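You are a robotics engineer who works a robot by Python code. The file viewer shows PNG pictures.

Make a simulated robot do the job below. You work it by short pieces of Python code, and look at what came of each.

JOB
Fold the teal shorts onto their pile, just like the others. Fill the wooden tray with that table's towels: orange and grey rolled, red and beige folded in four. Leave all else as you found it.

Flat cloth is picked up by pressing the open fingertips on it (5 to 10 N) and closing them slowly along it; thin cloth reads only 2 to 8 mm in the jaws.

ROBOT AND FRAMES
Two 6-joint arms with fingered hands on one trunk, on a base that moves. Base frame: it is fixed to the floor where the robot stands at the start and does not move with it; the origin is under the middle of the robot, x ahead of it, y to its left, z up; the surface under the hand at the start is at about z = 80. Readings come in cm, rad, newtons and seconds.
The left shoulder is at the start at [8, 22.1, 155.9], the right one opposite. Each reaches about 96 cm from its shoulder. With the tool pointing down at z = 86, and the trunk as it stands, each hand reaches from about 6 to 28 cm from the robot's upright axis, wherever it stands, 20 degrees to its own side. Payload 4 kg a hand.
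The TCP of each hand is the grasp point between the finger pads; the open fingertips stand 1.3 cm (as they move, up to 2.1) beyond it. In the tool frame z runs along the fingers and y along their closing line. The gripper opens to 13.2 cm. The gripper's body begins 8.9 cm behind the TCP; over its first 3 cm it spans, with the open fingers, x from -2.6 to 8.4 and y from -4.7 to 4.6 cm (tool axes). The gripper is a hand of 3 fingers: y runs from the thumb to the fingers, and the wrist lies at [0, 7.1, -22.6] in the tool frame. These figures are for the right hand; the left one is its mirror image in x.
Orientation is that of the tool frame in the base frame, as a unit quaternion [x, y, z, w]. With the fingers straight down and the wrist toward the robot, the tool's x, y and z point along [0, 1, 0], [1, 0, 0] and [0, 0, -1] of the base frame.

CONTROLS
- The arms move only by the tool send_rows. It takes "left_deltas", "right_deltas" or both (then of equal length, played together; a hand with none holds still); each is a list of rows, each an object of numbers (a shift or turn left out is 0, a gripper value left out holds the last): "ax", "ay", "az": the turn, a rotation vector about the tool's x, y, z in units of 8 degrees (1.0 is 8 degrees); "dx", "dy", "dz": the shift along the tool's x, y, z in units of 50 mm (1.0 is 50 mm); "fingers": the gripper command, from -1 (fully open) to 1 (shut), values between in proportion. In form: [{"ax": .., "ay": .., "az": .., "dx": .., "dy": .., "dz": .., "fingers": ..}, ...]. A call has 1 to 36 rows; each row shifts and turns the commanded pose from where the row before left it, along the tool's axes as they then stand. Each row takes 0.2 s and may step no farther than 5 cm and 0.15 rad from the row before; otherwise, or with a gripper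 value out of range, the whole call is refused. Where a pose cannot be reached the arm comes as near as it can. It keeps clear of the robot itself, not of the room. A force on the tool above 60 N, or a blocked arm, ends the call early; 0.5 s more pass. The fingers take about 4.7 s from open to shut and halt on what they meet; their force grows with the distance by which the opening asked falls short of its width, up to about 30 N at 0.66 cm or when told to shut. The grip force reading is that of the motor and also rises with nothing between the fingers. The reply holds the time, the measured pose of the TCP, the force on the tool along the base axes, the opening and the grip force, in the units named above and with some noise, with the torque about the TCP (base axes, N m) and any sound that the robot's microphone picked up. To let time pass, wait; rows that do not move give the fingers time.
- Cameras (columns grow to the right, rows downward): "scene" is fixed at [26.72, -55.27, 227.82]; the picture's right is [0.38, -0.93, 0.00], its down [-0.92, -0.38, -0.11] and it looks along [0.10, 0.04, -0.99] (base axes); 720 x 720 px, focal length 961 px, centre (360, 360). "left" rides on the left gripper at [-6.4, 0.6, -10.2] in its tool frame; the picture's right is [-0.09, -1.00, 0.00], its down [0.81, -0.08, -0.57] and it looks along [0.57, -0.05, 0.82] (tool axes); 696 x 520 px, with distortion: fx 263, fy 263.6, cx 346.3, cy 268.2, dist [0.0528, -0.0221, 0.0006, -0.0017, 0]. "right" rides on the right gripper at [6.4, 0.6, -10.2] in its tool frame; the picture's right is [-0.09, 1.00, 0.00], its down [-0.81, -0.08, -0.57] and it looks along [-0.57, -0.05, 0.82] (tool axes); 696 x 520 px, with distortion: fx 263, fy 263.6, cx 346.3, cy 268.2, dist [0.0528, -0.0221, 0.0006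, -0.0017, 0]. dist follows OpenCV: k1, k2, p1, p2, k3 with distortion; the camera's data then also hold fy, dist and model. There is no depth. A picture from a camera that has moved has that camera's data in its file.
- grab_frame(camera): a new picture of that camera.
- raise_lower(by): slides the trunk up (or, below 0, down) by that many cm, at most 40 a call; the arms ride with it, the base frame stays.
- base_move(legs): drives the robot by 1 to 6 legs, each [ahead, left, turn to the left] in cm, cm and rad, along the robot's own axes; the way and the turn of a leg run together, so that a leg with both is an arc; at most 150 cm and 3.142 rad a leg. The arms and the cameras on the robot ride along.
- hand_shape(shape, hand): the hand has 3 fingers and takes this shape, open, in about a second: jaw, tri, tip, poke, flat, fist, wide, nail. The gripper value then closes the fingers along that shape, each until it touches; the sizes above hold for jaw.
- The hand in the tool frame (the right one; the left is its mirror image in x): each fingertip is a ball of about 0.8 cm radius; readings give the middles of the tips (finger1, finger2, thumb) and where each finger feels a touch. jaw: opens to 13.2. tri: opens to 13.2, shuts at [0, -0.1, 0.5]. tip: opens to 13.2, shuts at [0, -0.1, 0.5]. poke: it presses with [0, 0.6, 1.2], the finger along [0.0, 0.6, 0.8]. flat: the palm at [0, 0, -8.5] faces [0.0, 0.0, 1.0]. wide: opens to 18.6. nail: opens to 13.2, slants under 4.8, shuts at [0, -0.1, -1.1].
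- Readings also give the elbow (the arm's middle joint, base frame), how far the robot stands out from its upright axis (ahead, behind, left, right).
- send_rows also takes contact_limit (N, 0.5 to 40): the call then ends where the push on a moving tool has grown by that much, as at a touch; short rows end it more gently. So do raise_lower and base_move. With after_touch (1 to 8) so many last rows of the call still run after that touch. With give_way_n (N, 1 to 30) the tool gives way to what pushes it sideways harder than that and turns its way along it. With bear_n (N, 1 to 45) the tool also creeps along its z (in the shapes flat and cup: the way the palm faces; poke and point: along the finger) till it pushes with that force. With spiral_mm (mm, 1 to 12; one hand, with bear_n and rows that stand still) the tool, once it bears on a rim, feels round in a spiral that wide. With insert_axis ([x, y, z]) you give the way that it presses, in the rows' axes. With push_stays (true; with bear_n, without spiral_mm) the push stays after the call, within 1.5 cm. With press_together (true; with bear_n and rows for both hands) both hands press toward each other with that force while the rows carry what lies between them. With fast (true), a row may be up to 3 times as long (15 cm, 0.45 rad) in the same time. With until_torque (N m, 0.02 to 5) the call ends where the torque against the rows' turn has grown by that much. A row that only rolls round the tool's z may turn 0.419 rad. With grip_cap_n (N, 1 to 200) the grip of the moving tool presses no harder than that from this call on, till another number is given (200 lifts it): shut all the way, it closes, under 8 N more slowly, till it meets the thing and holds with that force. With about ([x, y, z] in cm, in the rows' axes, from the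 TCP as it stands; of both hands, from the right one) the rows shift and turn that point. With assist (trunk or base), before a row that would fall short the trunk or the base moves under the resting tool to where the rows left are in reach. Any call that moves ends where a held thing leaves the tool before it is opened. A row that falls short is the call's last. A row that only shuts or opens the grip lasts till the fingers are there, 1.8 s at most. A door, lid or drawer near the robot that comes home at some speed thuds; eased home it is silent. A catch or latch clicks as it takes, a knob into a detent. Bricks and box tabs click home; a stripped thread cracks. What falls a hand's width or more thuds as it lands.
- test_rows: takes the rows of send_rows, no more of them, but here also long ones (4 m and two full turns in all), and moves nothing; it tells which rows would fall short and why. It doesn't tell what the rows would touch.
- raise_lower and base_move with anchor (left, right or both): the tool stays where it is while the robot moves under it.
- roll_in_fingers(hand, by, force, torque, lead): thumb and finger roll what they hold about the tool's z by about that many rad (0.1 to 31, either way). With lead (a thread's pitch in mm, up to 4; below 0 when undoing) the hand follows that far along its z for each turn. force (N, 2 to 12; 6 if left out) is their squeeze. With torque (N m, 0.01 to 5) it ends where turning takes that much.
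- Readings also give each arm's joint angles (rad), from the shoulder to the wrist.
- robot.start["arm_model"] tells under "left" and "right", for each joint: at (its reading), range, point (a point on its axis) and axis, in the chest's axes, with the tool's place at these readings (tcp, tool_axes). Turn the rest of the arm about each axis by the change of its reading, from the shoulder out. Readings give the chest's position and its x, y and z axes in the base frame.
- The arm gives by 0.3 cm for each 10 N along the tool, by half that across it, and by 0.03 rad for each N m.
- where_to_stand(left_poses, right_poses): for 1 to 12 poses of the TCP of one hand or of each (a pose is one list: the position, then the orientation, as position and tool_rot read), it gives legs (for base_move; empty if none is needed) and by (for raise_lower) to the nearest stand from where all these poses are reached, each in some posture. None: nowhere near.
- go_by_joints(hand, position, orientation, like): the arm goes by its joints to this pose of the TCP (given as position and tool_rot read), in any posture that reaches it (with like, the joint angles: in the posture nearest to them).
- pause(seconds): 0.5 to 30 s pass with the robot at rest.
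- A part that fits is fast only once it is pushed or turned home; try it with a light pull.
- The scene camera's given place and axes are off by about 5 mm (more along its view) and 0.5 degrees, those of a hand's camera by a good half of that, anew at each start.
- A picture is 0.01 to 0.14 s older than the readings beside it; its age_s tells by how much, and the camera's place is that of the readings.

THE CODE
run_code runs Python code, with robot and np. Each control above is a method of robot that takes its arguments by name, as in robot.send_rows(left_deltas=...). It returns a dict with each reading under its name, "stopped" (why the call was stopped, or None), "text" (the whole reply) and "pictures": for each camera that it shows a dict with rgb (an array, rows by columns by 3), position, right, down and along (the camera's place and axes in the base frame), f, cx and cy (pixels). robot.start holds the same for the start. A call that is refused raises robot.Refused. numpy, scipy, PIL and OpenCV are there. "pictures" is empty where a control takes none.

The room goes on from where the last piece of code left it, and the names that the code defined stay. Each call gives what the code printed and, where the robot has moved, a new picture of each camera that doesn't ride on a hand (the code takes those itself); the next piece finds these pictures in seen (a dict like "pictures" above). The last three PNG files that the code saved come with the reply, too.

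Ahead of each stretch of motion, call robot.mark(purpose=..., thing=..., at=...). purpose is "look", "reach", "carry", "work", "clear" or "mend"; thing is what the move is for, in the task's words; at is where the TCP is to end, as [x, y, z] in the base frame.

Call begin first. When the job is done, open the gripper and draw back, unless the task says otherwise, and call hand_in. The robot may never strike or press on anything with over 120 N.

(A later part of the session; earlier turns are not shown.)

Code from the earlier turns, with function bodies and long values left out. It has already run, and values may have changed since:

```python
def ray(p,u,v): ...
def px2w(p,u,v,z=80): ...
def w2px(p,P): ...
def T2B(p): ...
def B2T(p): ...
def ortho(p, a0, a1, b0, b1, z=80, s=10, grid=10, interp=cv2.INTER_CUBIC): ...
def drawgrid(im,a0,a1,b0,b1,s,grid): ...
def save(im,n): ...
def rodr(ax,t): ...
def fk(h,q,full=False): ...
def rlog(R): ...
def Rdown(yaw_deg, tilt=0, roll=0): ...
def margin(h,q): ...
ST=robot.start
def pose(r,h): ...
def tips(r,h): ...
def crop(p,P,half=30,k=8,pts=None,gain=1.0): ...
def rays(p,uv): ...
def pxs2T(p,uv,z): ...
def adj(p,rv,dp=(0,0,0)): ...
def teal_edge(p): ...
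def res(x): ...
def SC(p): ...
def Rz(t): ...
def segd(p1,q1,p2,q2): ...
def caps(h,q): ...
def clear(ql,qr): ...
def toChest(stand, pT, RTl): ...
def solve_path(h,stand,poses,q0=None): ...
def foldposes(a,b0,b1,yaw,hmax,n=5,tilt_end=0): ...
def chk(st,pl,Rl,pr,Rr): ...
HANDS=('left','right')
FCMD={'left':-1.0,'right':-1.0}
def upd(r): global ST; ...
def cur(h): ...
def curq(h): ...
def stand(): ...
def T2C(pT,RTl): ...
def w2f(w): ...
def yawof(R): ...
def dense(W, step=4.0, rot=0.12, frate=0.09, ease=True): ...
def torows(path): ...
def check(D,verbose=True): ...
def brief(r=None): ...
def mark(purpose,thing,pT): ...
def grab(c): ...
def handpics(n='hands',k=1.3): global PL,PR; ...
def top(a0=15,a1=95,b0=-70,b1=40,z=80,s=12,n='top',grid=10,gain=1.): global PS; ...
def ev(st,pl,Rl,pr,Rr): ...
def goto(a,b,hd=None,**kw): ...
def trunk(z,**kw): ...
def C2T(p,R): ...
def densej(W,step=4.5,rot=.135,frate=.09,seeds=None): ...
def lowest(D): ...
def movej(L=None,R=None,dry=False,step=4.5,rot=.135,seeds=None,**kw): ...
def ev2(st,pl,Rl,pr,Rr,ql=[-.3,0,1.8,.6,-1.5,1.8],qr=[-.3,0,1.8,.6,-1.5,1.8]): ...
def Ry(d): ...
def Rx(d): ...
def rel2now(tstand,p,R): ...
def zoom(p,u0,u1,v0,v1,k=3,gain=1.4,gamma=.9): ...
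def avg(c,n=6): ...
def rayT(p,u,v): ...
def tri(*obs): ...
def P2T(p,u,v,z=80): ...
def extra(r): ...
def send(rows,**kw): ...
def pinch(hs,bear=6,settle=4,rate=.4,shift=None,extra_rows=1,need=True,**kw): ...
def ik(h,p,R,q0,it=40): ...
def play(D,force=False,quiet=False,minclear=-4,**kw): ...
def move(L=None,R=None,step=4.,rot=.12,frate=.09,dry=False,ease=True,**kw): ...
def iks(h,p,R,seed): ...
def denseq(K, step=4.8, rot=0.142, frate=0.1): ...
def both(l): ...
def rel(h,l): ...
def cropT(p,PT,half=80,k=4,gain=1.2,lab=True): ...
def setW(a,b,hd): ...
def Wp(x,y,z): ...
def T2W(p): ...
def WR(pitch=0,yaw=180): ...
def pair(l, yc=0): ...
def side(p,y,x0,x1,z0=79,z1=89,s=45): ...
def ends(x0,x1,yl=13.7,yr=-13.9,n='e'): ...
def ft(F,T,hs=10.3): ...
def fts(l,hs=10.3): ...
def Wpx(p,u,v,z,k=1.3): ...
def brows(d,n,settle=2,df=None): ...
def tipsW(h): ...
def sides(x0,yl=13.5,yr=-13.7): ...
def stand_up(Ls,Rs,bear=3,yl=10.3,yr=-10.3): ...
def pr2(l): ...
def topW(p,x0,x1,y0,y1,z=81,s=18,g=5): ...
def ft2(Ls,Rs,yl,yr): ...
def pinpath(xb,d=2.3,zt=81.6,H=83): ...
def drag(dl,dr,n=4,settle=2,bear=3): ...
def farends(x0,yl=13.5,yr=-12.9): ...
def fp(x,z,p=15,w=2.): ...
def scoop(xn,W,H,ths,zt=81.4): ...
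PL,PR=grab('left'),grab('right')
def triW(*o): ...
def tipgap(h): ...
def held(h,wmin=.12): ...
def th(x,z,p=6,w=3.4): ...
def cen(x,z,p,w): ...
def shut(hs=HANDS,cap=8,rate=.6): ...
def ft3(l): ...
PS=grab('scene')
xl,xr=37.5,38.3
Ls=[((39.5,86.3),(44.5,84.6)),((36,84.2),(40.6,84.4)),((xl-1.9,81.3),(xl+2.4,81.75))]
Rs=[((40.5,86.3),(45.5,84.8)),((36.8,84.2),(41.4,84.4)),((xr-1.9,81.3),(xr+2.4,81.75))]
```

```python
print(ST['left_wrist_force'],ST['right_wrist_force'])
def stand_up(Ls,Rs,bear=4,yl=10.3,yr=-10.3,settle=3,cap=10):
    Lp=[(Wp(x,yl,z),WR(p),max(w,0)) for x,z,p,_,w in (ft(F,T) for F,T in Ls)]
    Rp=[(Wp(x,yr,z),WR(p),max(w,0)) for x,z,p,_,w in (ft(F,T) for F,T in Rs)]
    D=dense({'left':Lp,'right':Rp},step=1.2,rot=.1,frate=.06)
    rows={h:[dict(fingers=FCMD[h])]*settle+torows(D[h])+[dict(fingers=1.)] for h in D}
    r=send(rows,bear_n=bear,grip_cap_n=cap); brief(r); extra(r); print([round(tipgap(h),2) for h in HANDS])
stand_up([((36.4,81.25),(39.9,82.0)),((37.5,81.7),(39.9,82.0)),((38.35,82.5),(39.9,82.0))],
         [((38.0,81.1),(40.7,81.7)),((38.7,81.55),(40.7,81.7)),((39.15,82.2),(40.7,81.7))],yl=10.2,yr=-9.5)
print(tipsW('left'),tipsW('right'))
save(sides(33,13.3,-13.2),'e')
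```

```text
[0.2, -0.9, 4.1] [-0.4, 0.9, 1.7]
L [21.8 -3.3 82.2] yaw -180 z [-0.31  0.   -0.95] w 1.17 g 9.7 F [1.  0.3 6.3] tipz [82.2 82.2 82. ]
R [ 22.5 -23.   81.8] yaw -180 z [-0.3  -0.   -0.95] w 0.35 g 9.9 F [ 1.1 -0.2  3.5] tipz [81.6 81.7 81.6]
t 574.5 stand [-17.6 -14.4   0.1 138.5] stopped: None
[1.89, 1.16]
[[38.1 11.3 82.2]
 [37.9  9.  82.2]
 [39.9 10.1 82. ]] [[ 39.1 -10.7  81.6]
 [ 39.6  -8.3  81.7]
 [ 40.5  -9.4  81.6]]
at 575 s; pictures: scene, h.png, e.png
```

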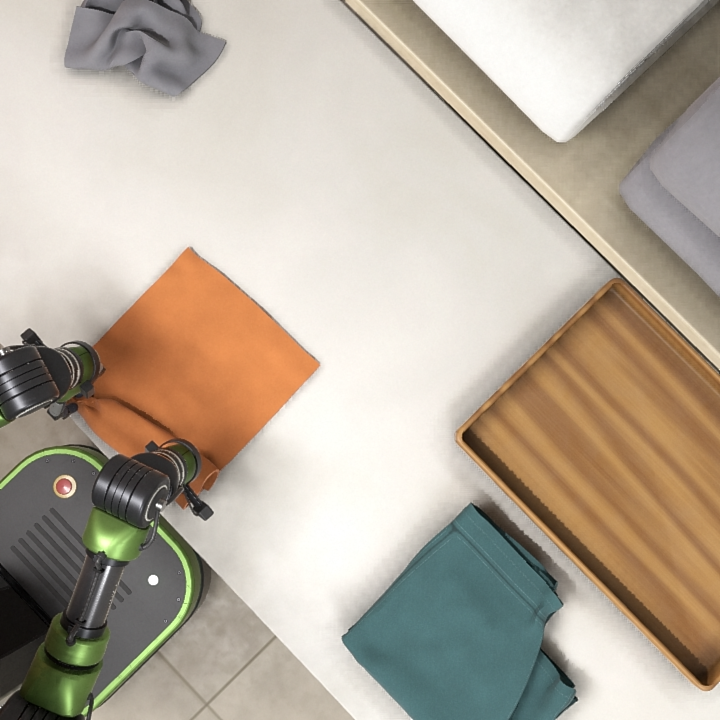

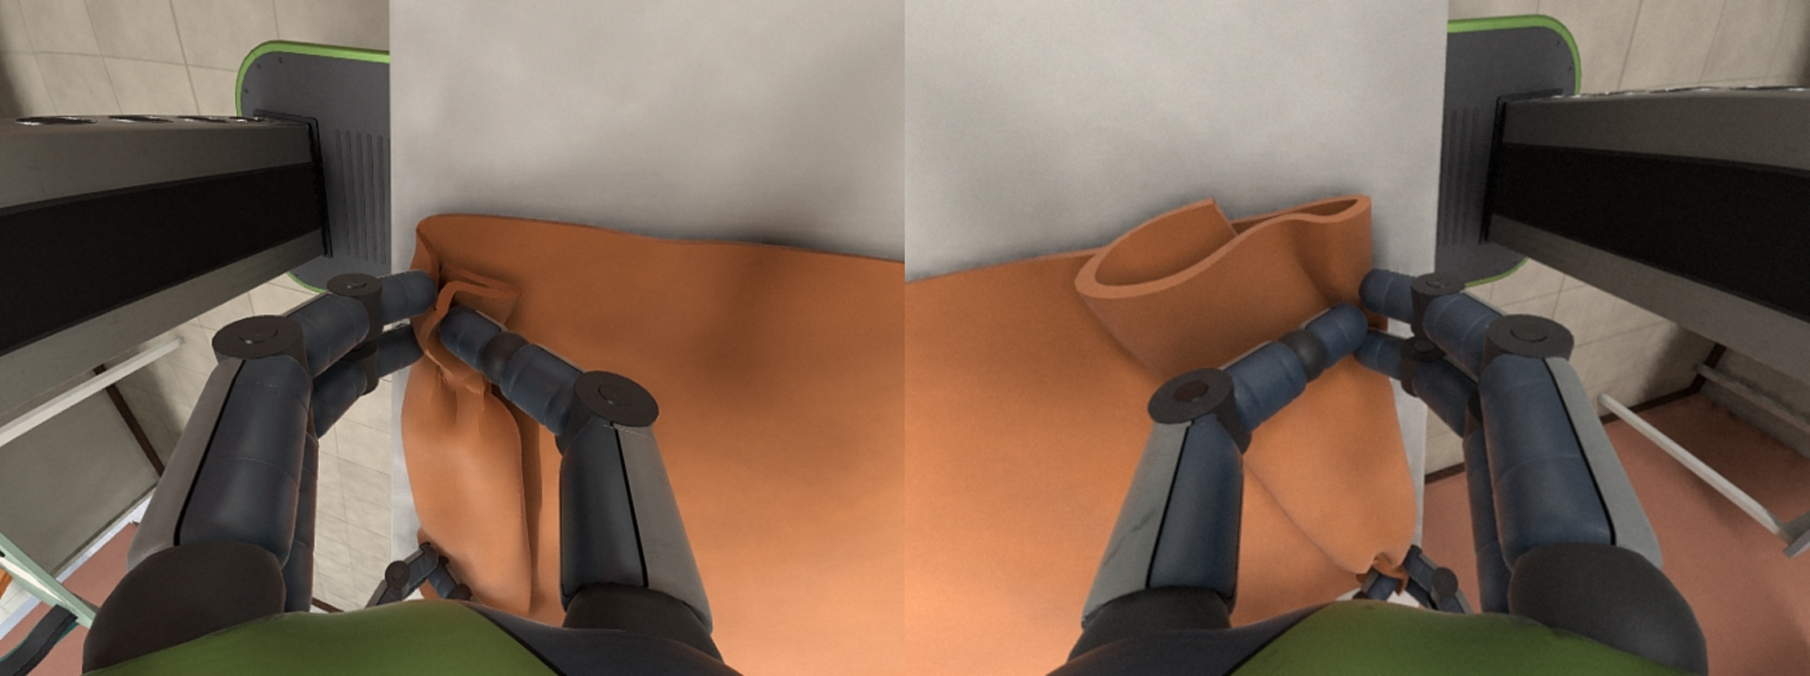

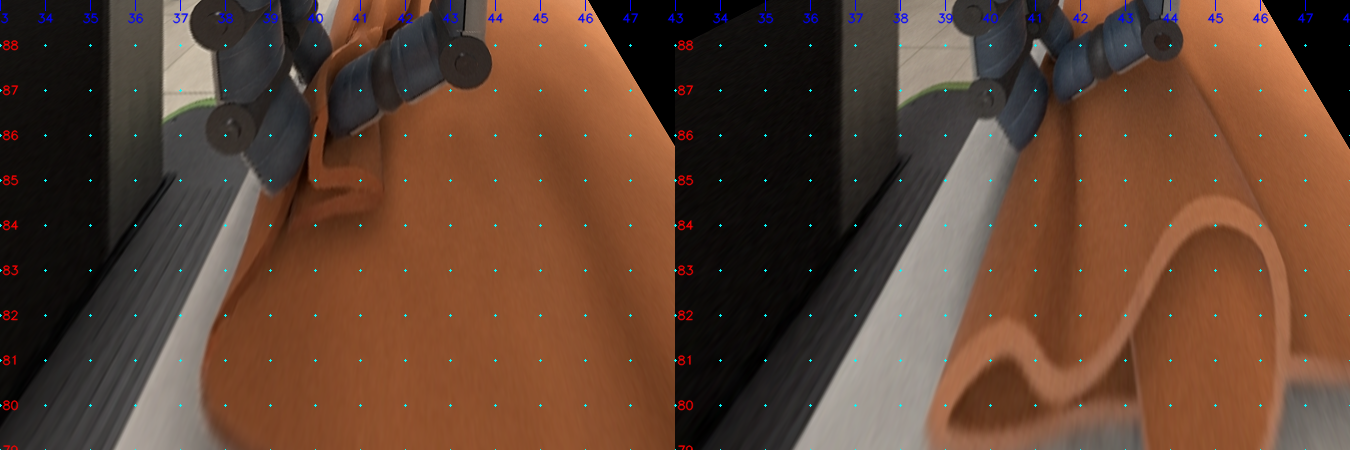

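```python
save(np.hstack([zoom(PL,300,420,150,310,5),zoom(PR,290,410,150,310,5)]),'z')
save(np.hstack([zoom(PL,280,360,400,480,8),zoom(PR,330,410,400,480,8)]),'z2')
```

```text
at 575 s; pictures: z.png, z2.png
```

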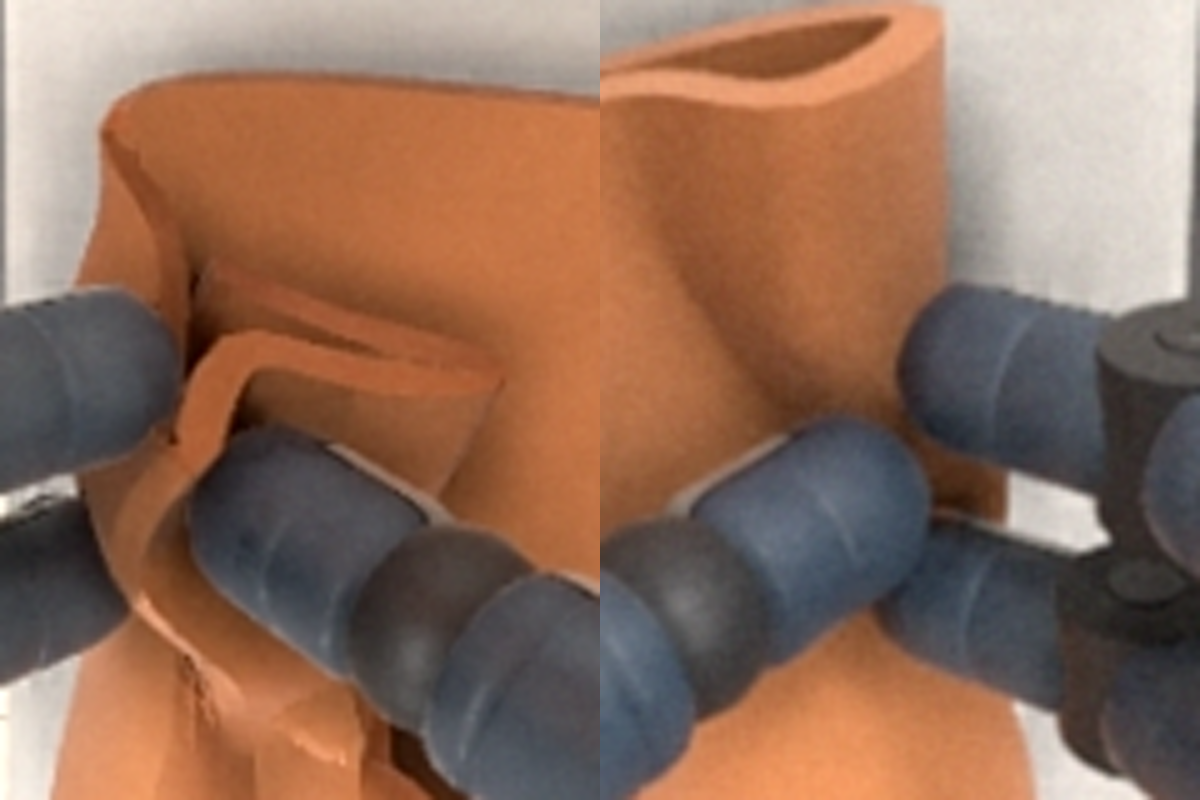

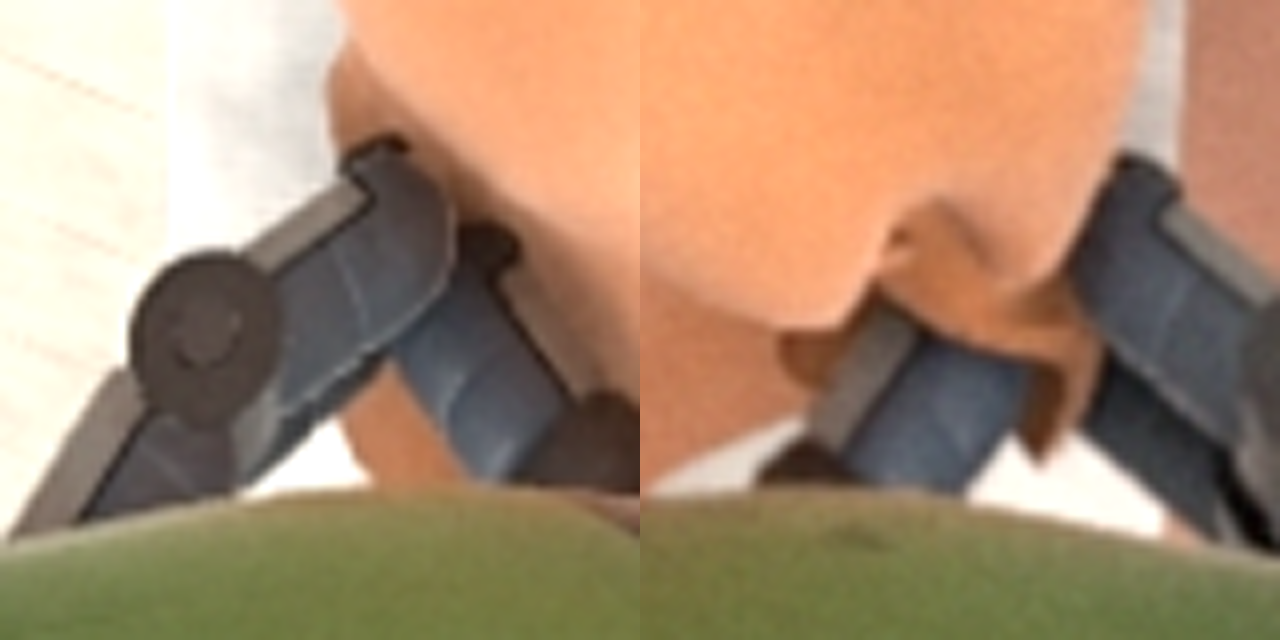

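```python
pl=T2W(ST['left_position']) if False else None
mark('mend','orange towel',Wp(36.6,-9.5,82.2))
move(**pr2([(37.3,36.6,82.3,-15,10.2,-9.5)]),step=1.2)
print(tipsW('left'),tipsW('right'),tipgap('left'),tipgap('right'))
save(sides(30,13.3,-13.2),'e')
```

```text
5 rows {'left': 'err 0.00@5 marg 0.19 jump 0.03 zlink 101 q [-0.36, -0.2, 2.02, -0.15, -1.42, -2.79]', 'right': 'err 0.00@5 marg 0.26 jump 0.04 zlink 101 q [-0.46, -0.19, 2.01, -0.19, -1.43, -2.69]'} clear 6.6@0
L [19.7 -3.3 82.3] yaw 180 z [-0.26  0.   -0.96] w 1.17 g 10.1 F [ 2.5 -0.5  4.7] tipz [82.2 82.2 82. ]
R [ 18.9 -23.   82.2] yaw -180 z [-0.26 -0.   -0.97] w 0.31 g 9.9 F [ 0.7 -0.2  1.1] tipz [81.9 82.  82. ]
t 576.7 stand [-17.6 -14.4   0.1 138.5] stopped: None
[[36.  11.3 82.2]
 [35.8  9.  82.2]
 [38.  10.2 82. ]] [[ 35.5 -10.8  81.9]
 [ 36.1  -8.3  82. ]
 [ 36.9  -9.5  82. ]] 2.04 1.07
at 577 s; pictures: scene, h.png, e.png
```

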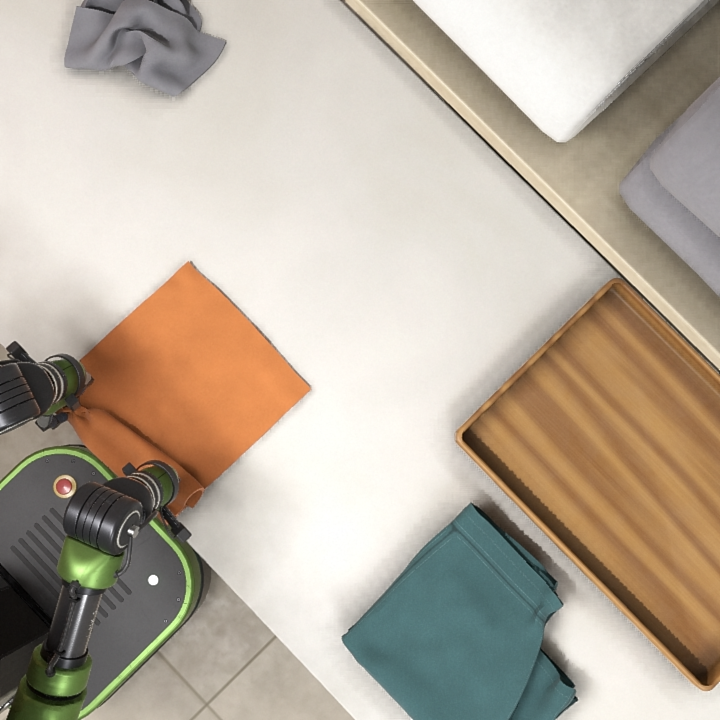

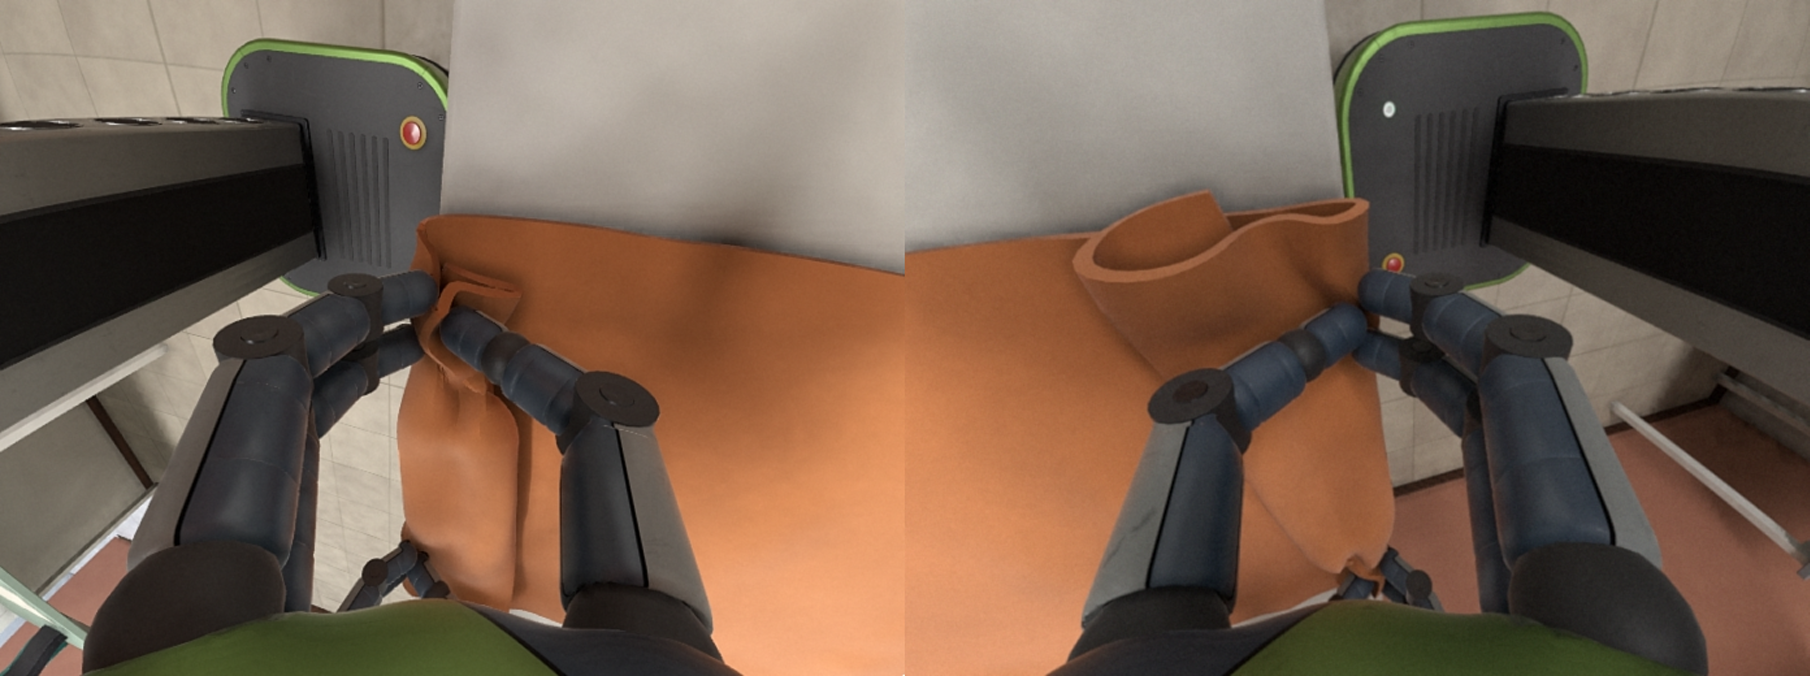

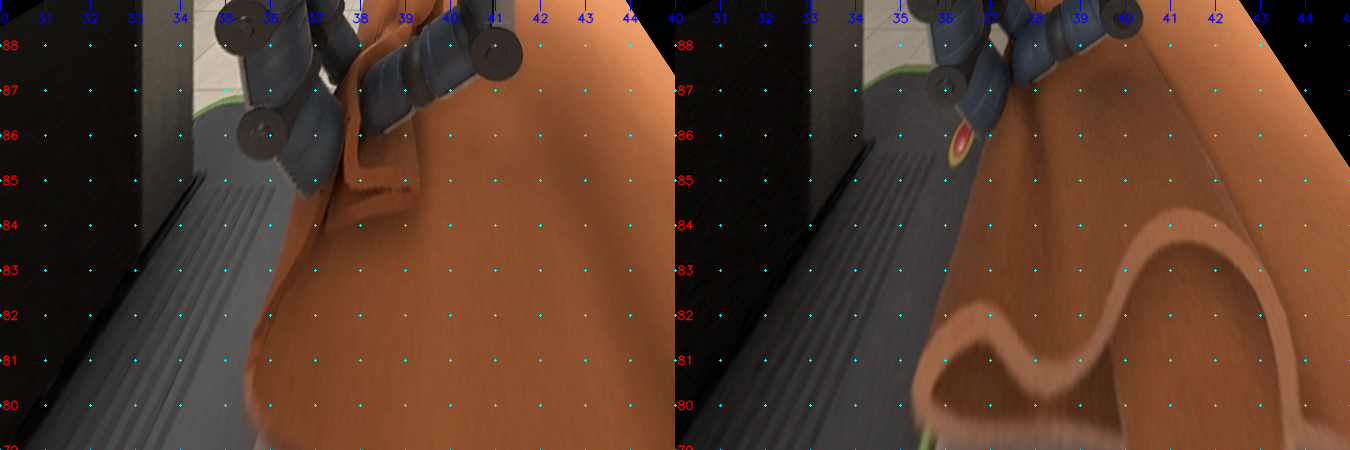

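```python
def one(h,l,y,**kw):
    o=ft2(l,l,y,y); return move(**{('L' if h=='left' else 'R'):o['L']},**kw)
mark('mend','orange towel',Wp(37.4,-9.5,82.2))
one('right',[((34.4,82.9),(37.4,82.5)),((33.1,81.8),(38.3,82.4)),((33.3,80.1),(38.2,81.55)),((34.6,79.4),(38.2,81.5))],-9.5,step=2,quiet=True)
e0=sides(30,13.3,-13.2); print(tipsW('right'),ST['right_wrist_force'])
one('right',[((35.1,80.5),(38.2,81.5)),((35.9,81.4),(38.2,81.5)),((36.6,82.1),(38.2,81.5))],-9.5,step=1.2,quiet=True,frate=.07)
shut(['right'],cap=10); print(tipsW('right'))
save(np.vstack([e0,sides(30,13.3,-13.2)]),'e')
```

```text
[[ 34.7 -10.8  79.3]
 [ 34.6  -8.3  79.4]
 [ 38.3  -9.5  81.5]] [-1.4, 1.9, 4.5]
L [19.6 -3.3 82.3] yaw 180 z [-0.26  0.   -0.97] w 1.17 g 9.9 F [ 2.  -0.2  4.6] tipz [82.2 82.2 82.1]
R [ 20.  -23.   82.3] yaw 180 z [-0.35 -0.   -0.94] w 0.94 g 10.5 F [0.2 0.6 3.6] tipz [82.2 82.2 81.7]
t 583.6 stand [-17.6 -14.4   0.1 138.5] stopped: None
[2.04]
[[ 36.4 -10.6  82.2]
 [ 36.4  -8.2  82.2]
 [ 38.4  -9.5  81.7]]
at 584 s; pictures: scene, h.png, e.png
```

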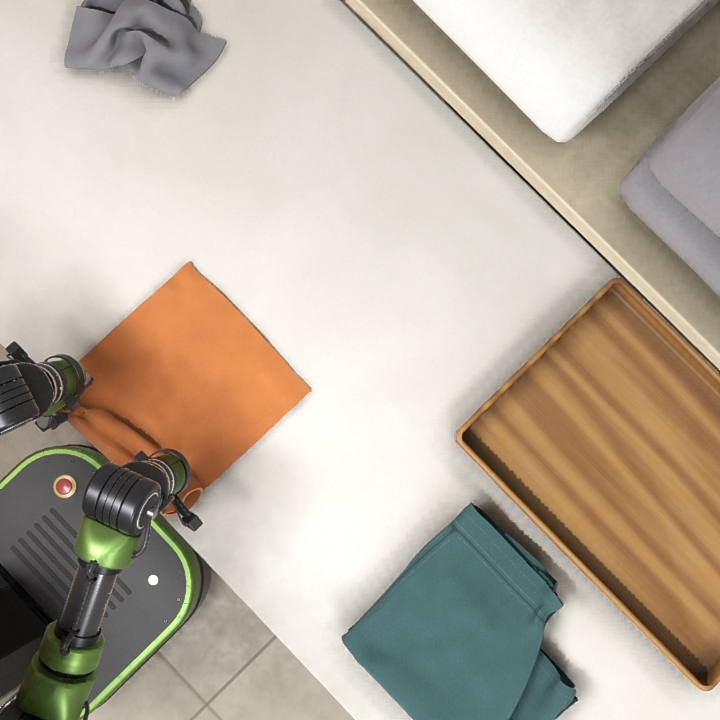

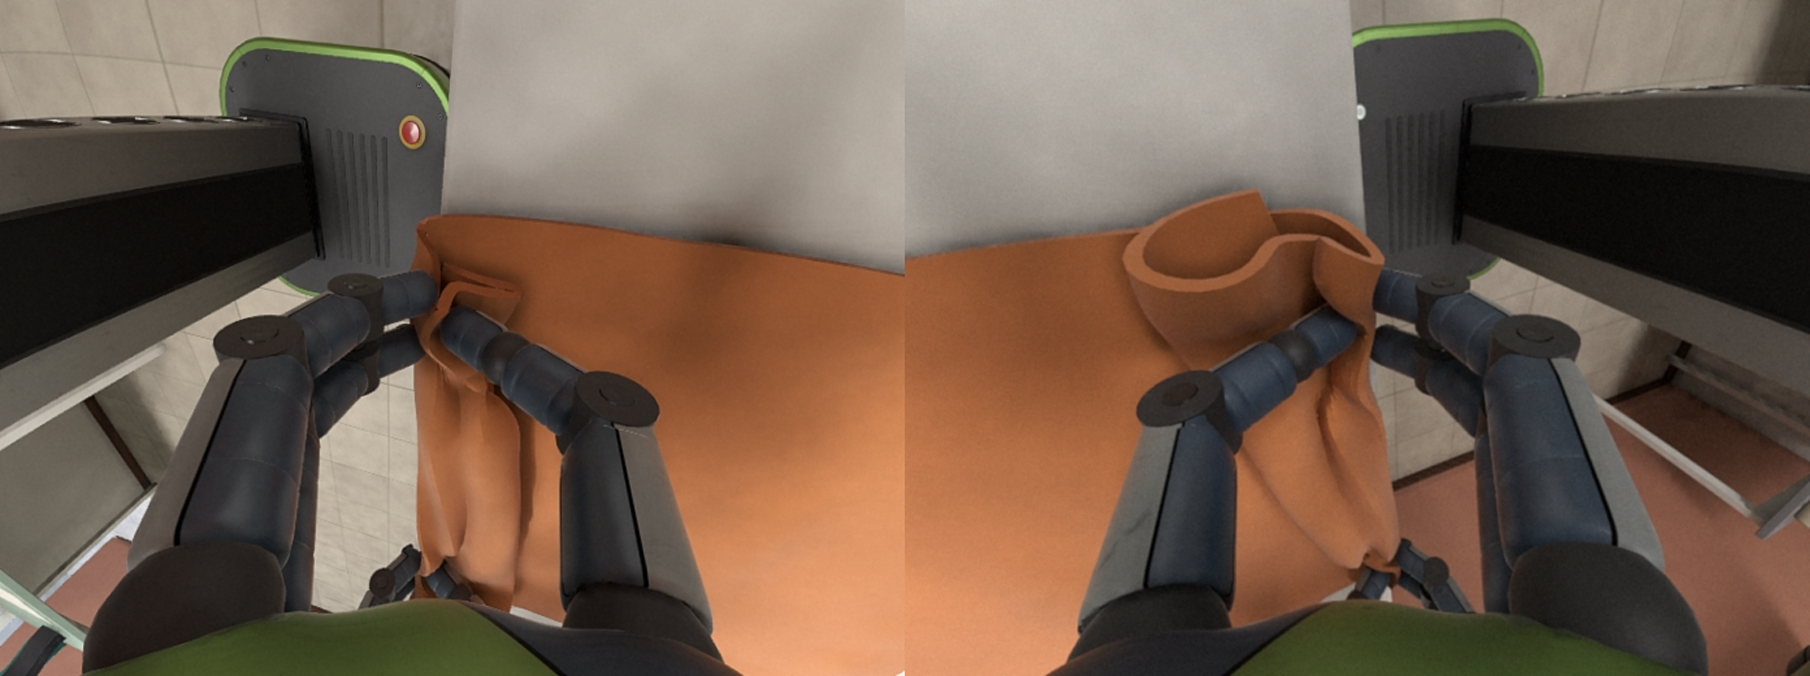

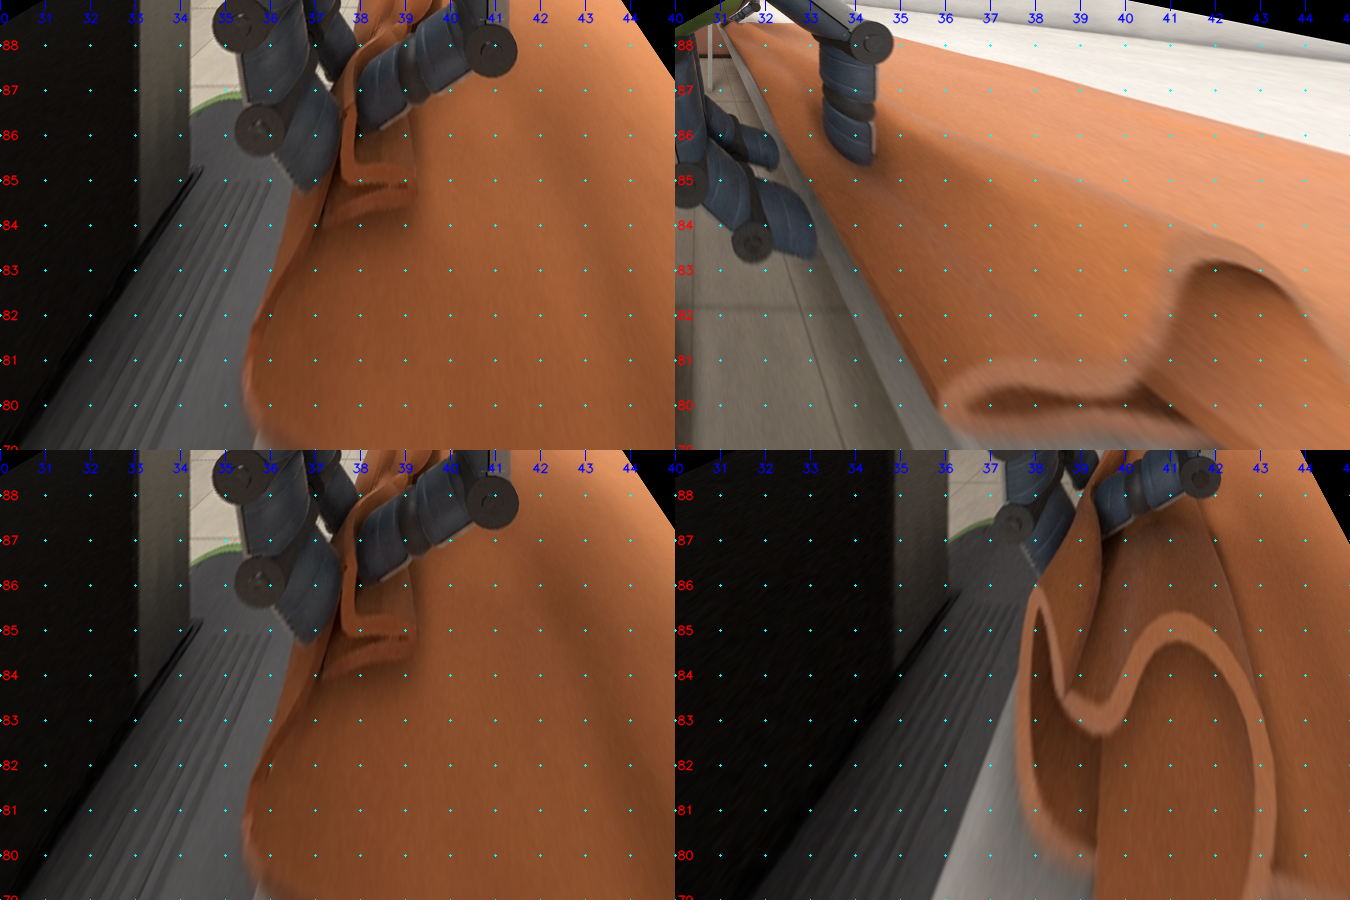

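```python
mark('work','orange towel',Wp(45.3,-9.7,84))
move(**pr2([(37.7,38,84.2,-28,10.2,-9.5),(40.5,41,86.2,-45,10.2,-9.6)]),step=2.5,quiet=True)
e0=sides(34,13.4,-13.4)
move(**pr2([(43.2,43.6,85.5,-55,10.2,-9.65),(45,45.4,83.9,-60,10.2,-9.7)]),step=2,quiet=True)
print(tipsW('left'),tipsW('right'),tipgap('left'),tipgap('right'))
save(np.vstack([e0,sides(34,13.4,-13.4)]),'e')
```

```text
[[44.  11.4 84.7]
 [44.1  8.9 84.6]
 [45.2 10.1 83.3]] [[ 44.5 -10.8  84.6]
 [ 44.7  -8.5  84.6]
 [ 45.7  -9.7  83.1]] 1.7199999999999998 1.8850000000000002
at 587 s; pictures: scene, h.png, e.png
```

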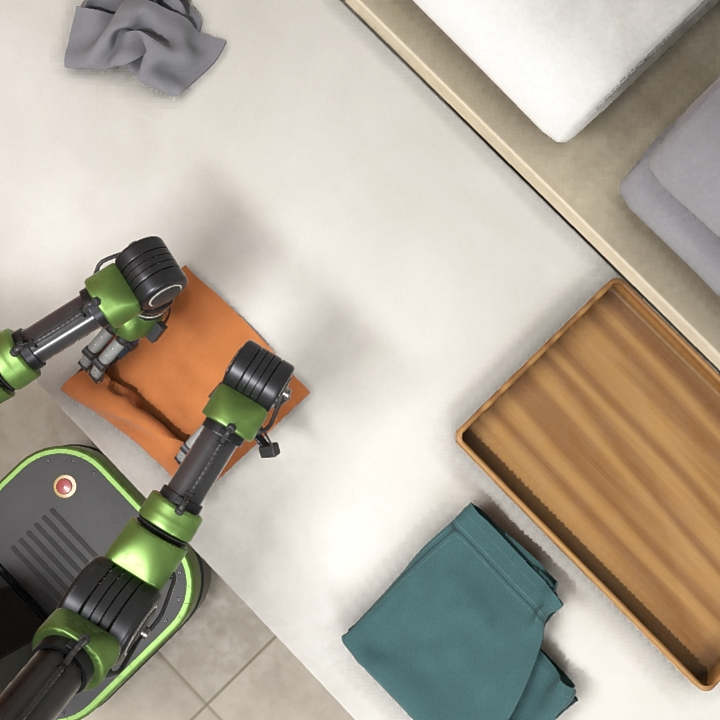

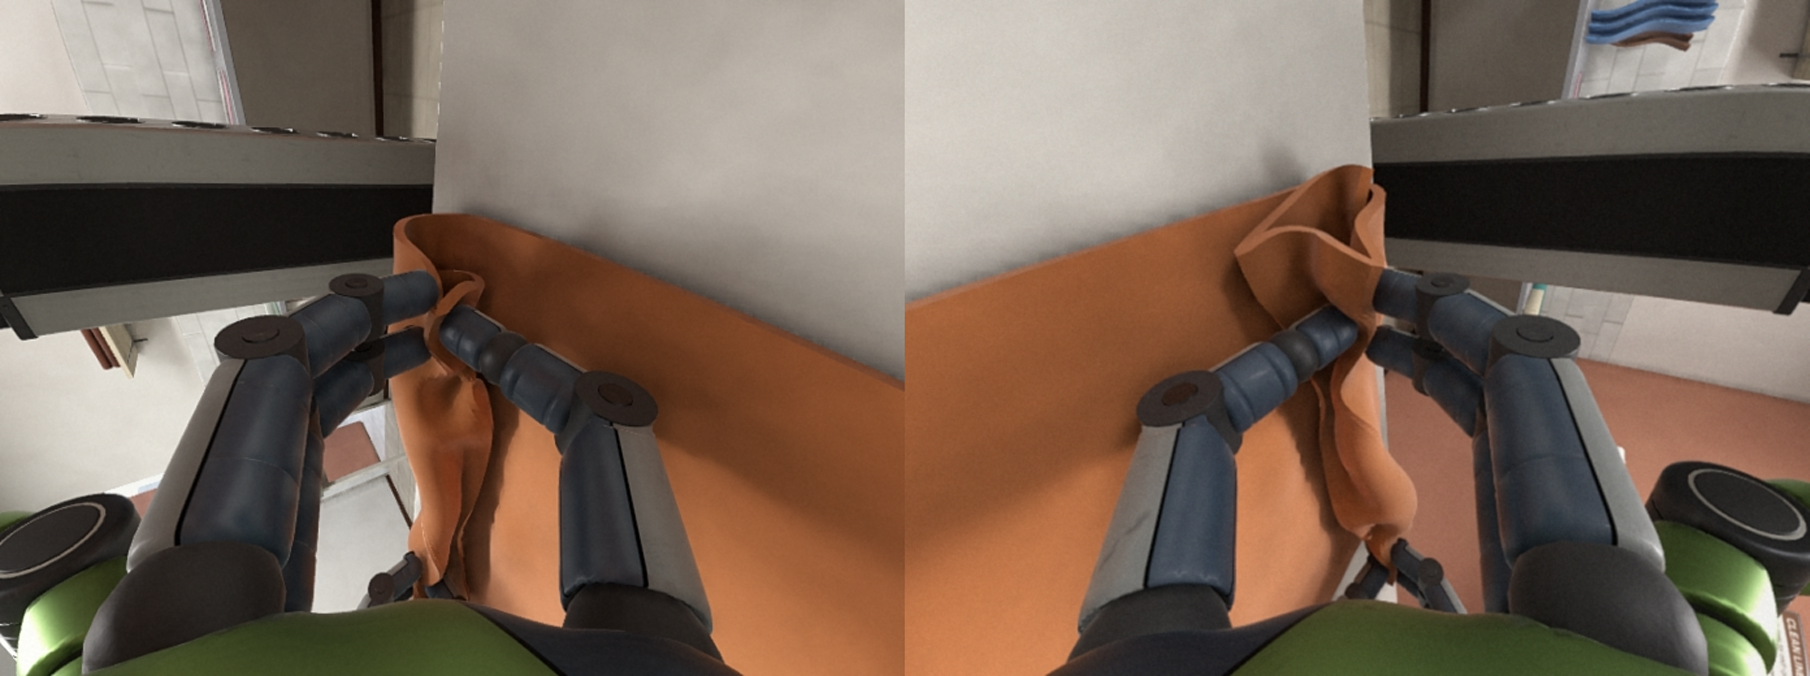

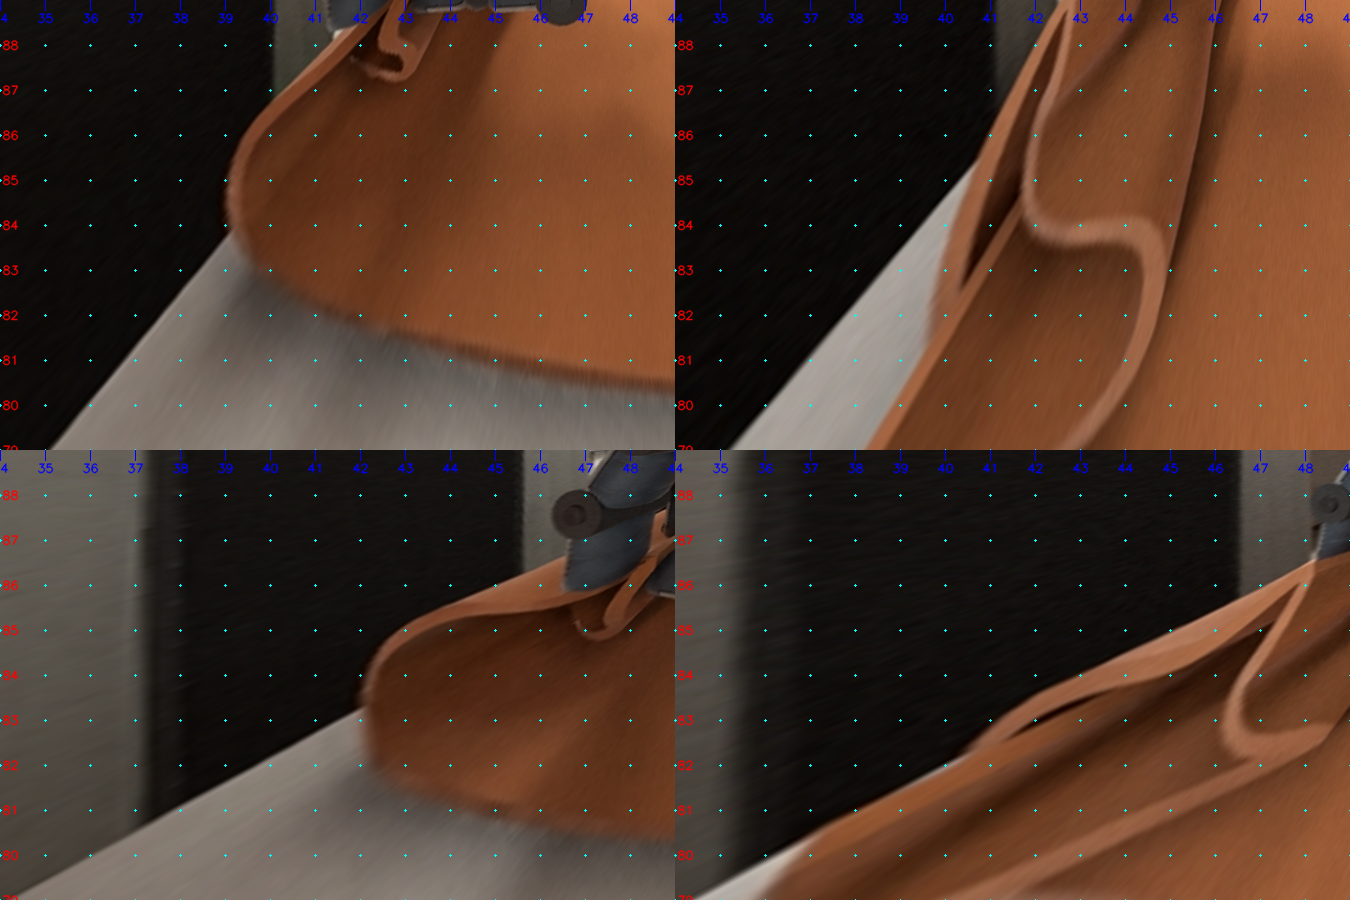

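```python
PS=grab('scene')
save(np.hstack([topW(p,33,53,-18,18,81.5,14,2) for p in (PS,PL,PR)]),'t')
save(np.hstack([zoom(PL,280,420,140,460,3),zoom(PR,230,420,100,420,3)]),'z')
```

```text
at 587 s; pictures: t.png, z.png
```

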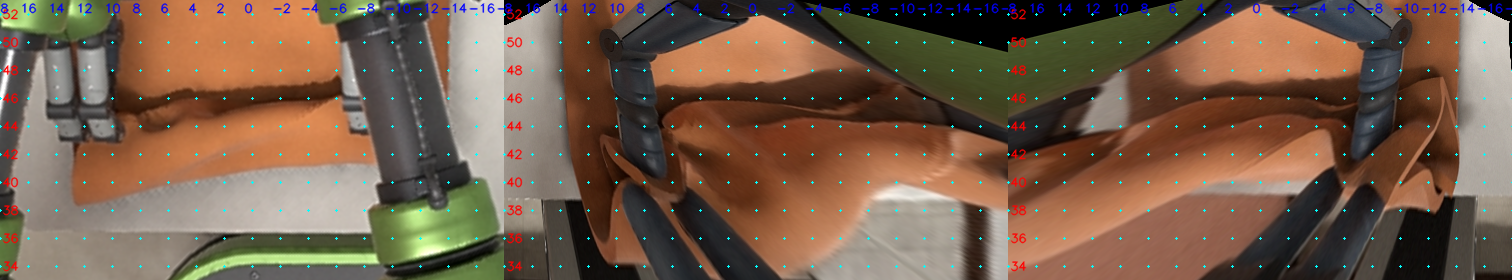

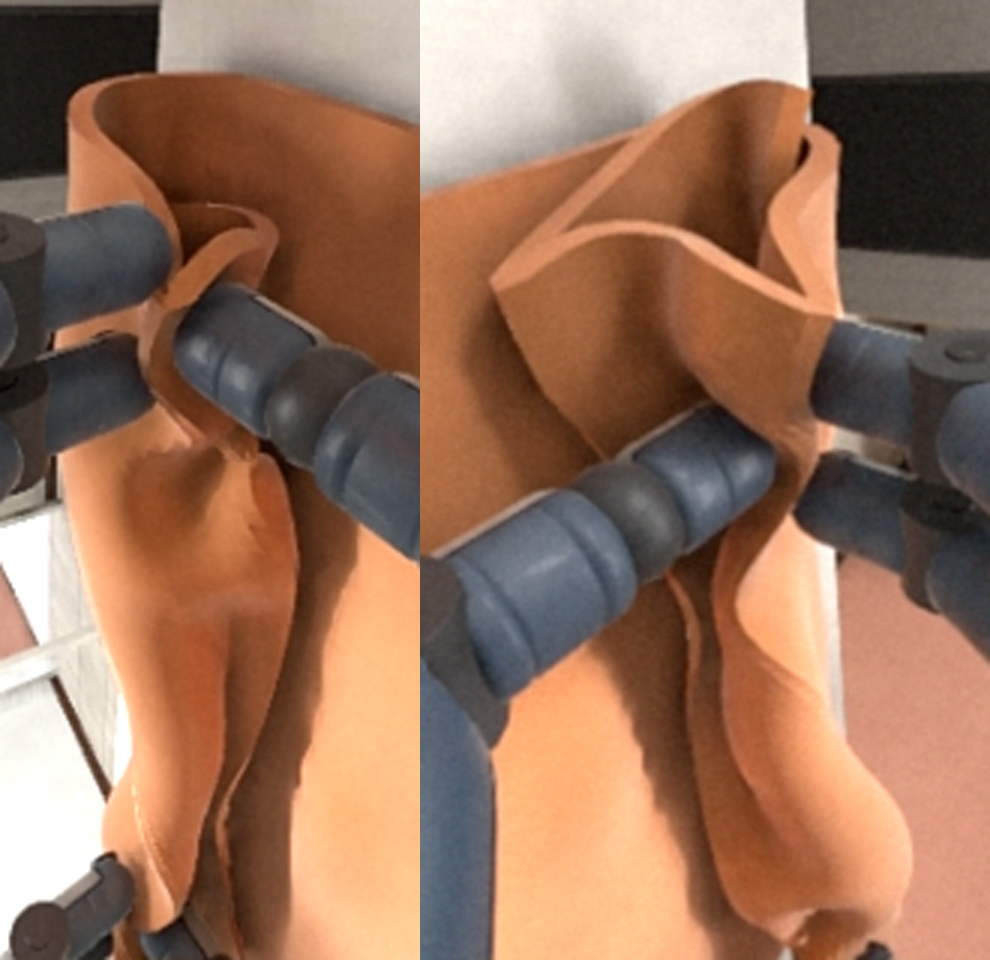

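```python
mark('work','orange towel',Wp(48.4,-9.7,83.2))
move(**pr2([(47,47.2,83.9,-60,10.2,-9.7),(48.3,48.5,83.1,-60,10.2,-9.7)]),step=1.5)
print(tipsW('left'),tipsW('right'),tipgap('left'),tipgap('right'))
handpics('h'); PS=grab('scene')
save(np.hstack([topW(p,35,55,-18,18,81.5,14,2) for p in (PS,PL,PR)]),'t')
```

```text
3 rows {'left': 'err 0.01@0 marg 0.05 jump 0.10 zlink 101 q [-0.19, 0.59, 0.83, 0.06, -1.76, -2.95]', 'right': 'err 0.01@0 marg 0.09 jump 0.11 zlink 101 q [-0.23, 0.62, 0.77, 0.08, -1.73, -2.91]'} clear 6.8@0
L [30.7 -3.3 83.1] yaw 180 z [-0.87 -0.   -0.5 ] w 1.05 g 10.0 F [ 0.1 -0.1  2. ] tipz [83.9 83.8 82.5]
R [ 30.9 -23.2  83.1] yaw -180 z [-0.87 -0.   -0.5 ] w 0.94 g 10.0 F [ 1.1 -3.2  0.3] tipz [83.9 83.8 82.3]
t 588.4 stand [-17.6 -14.4   0.1 138.5] stopped: None
[[47.4 11.4 83.9]
 [47.5  8.9 83.8]
 [48.6 10.1 82.5]] [[ 47.6 -10.9  83.9]
 [ 47.7  -8.6  83.8]
 [ 48.8  -9.7  82.3]] 1.7199999999999998 1.8850000000000002
at 588 s; pictures: scene, h.png, t.png
```

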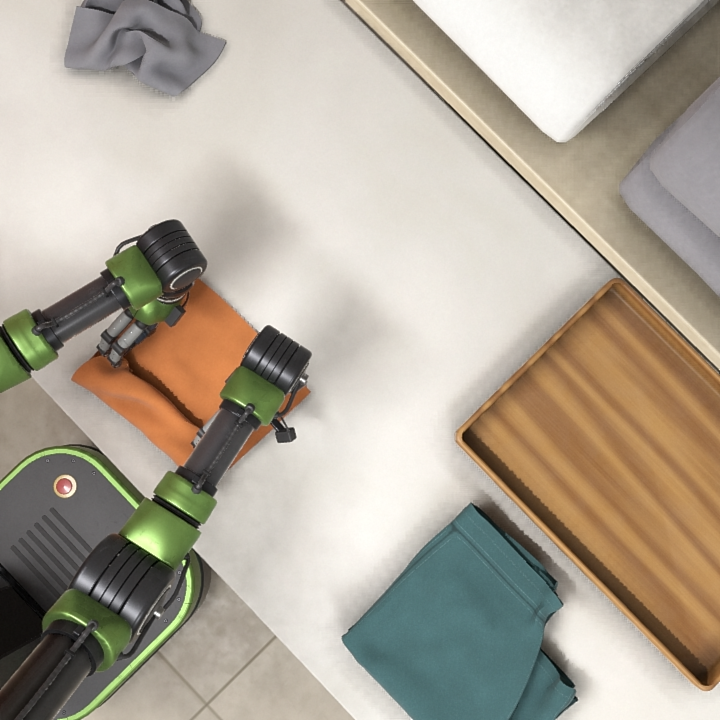

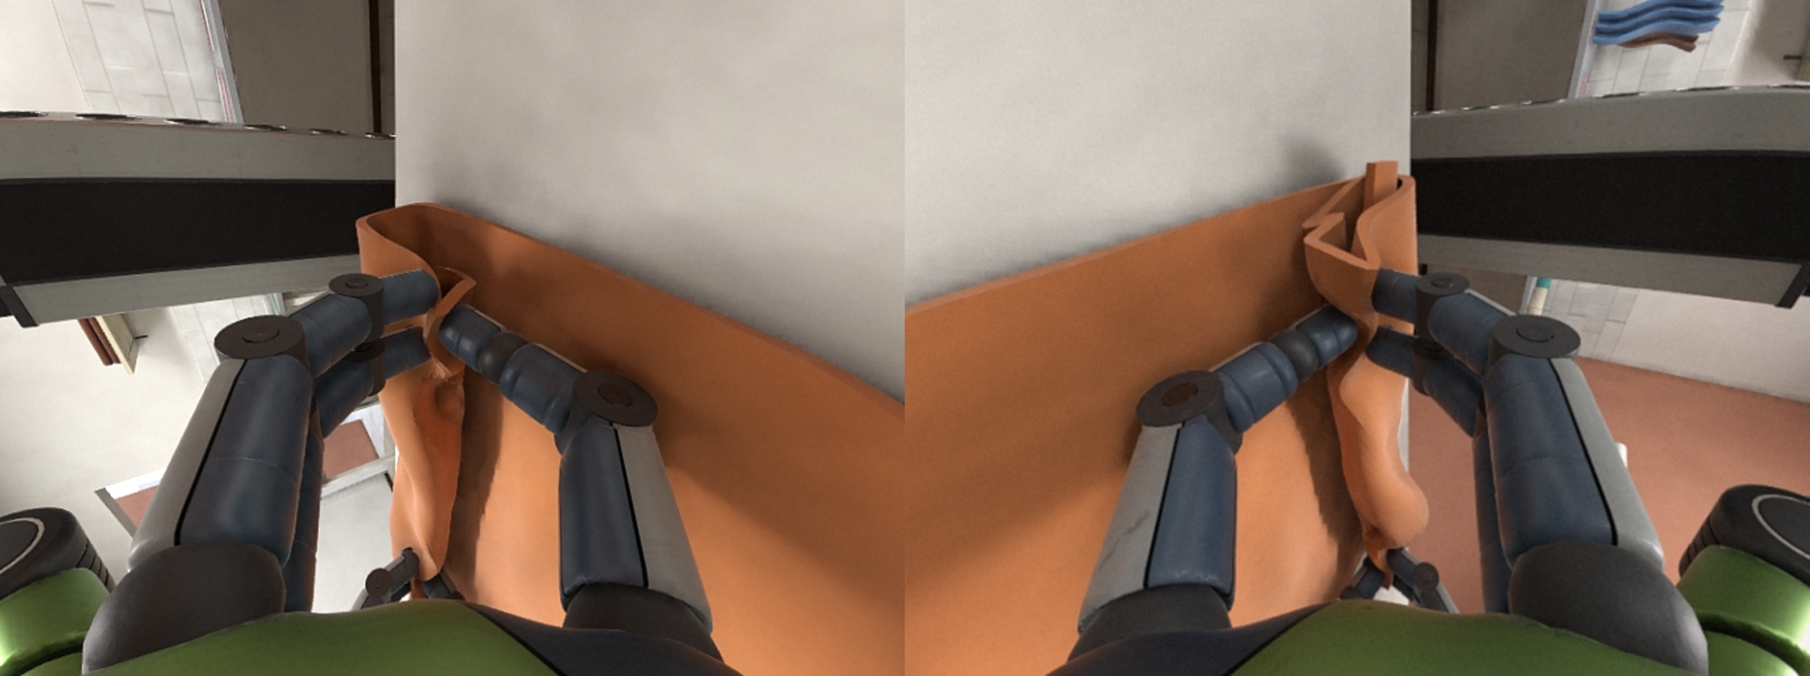

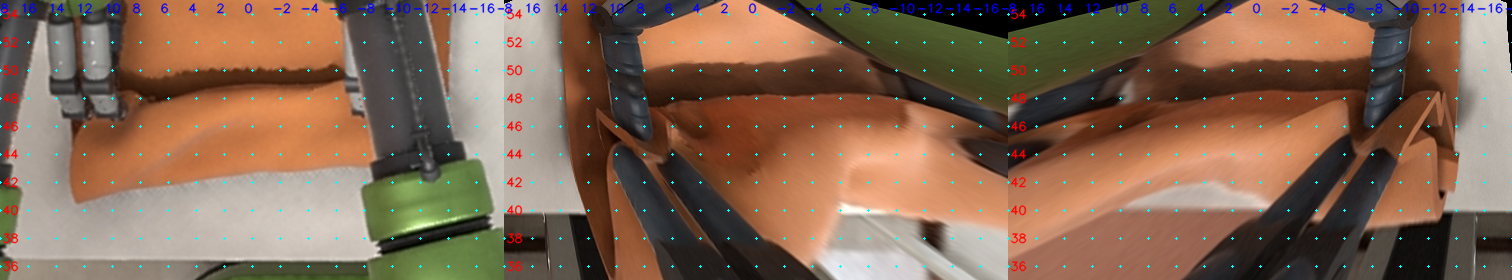

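```python
mark('work','orange towel',Wp(49.5,-9.7,84.6))
move(**ft3([((48.3,84.4),(50.0,82.1),10.2,-9.7),((48.2,85.6),(51.3,82.2),10.2,-9.7),((47.6,86.6),(52.2,83.6),10.2,-9.7)]),step=1.5,quiet=True)
handpics('h'); PS=grab('scene')
save(np.hstack([topW(p,35,55,-18,18,81.5,14,2) for p in (PS,PL,PR)]),'t')
```

```text
at 591 s; pictures: scene, h.png, t.png
```

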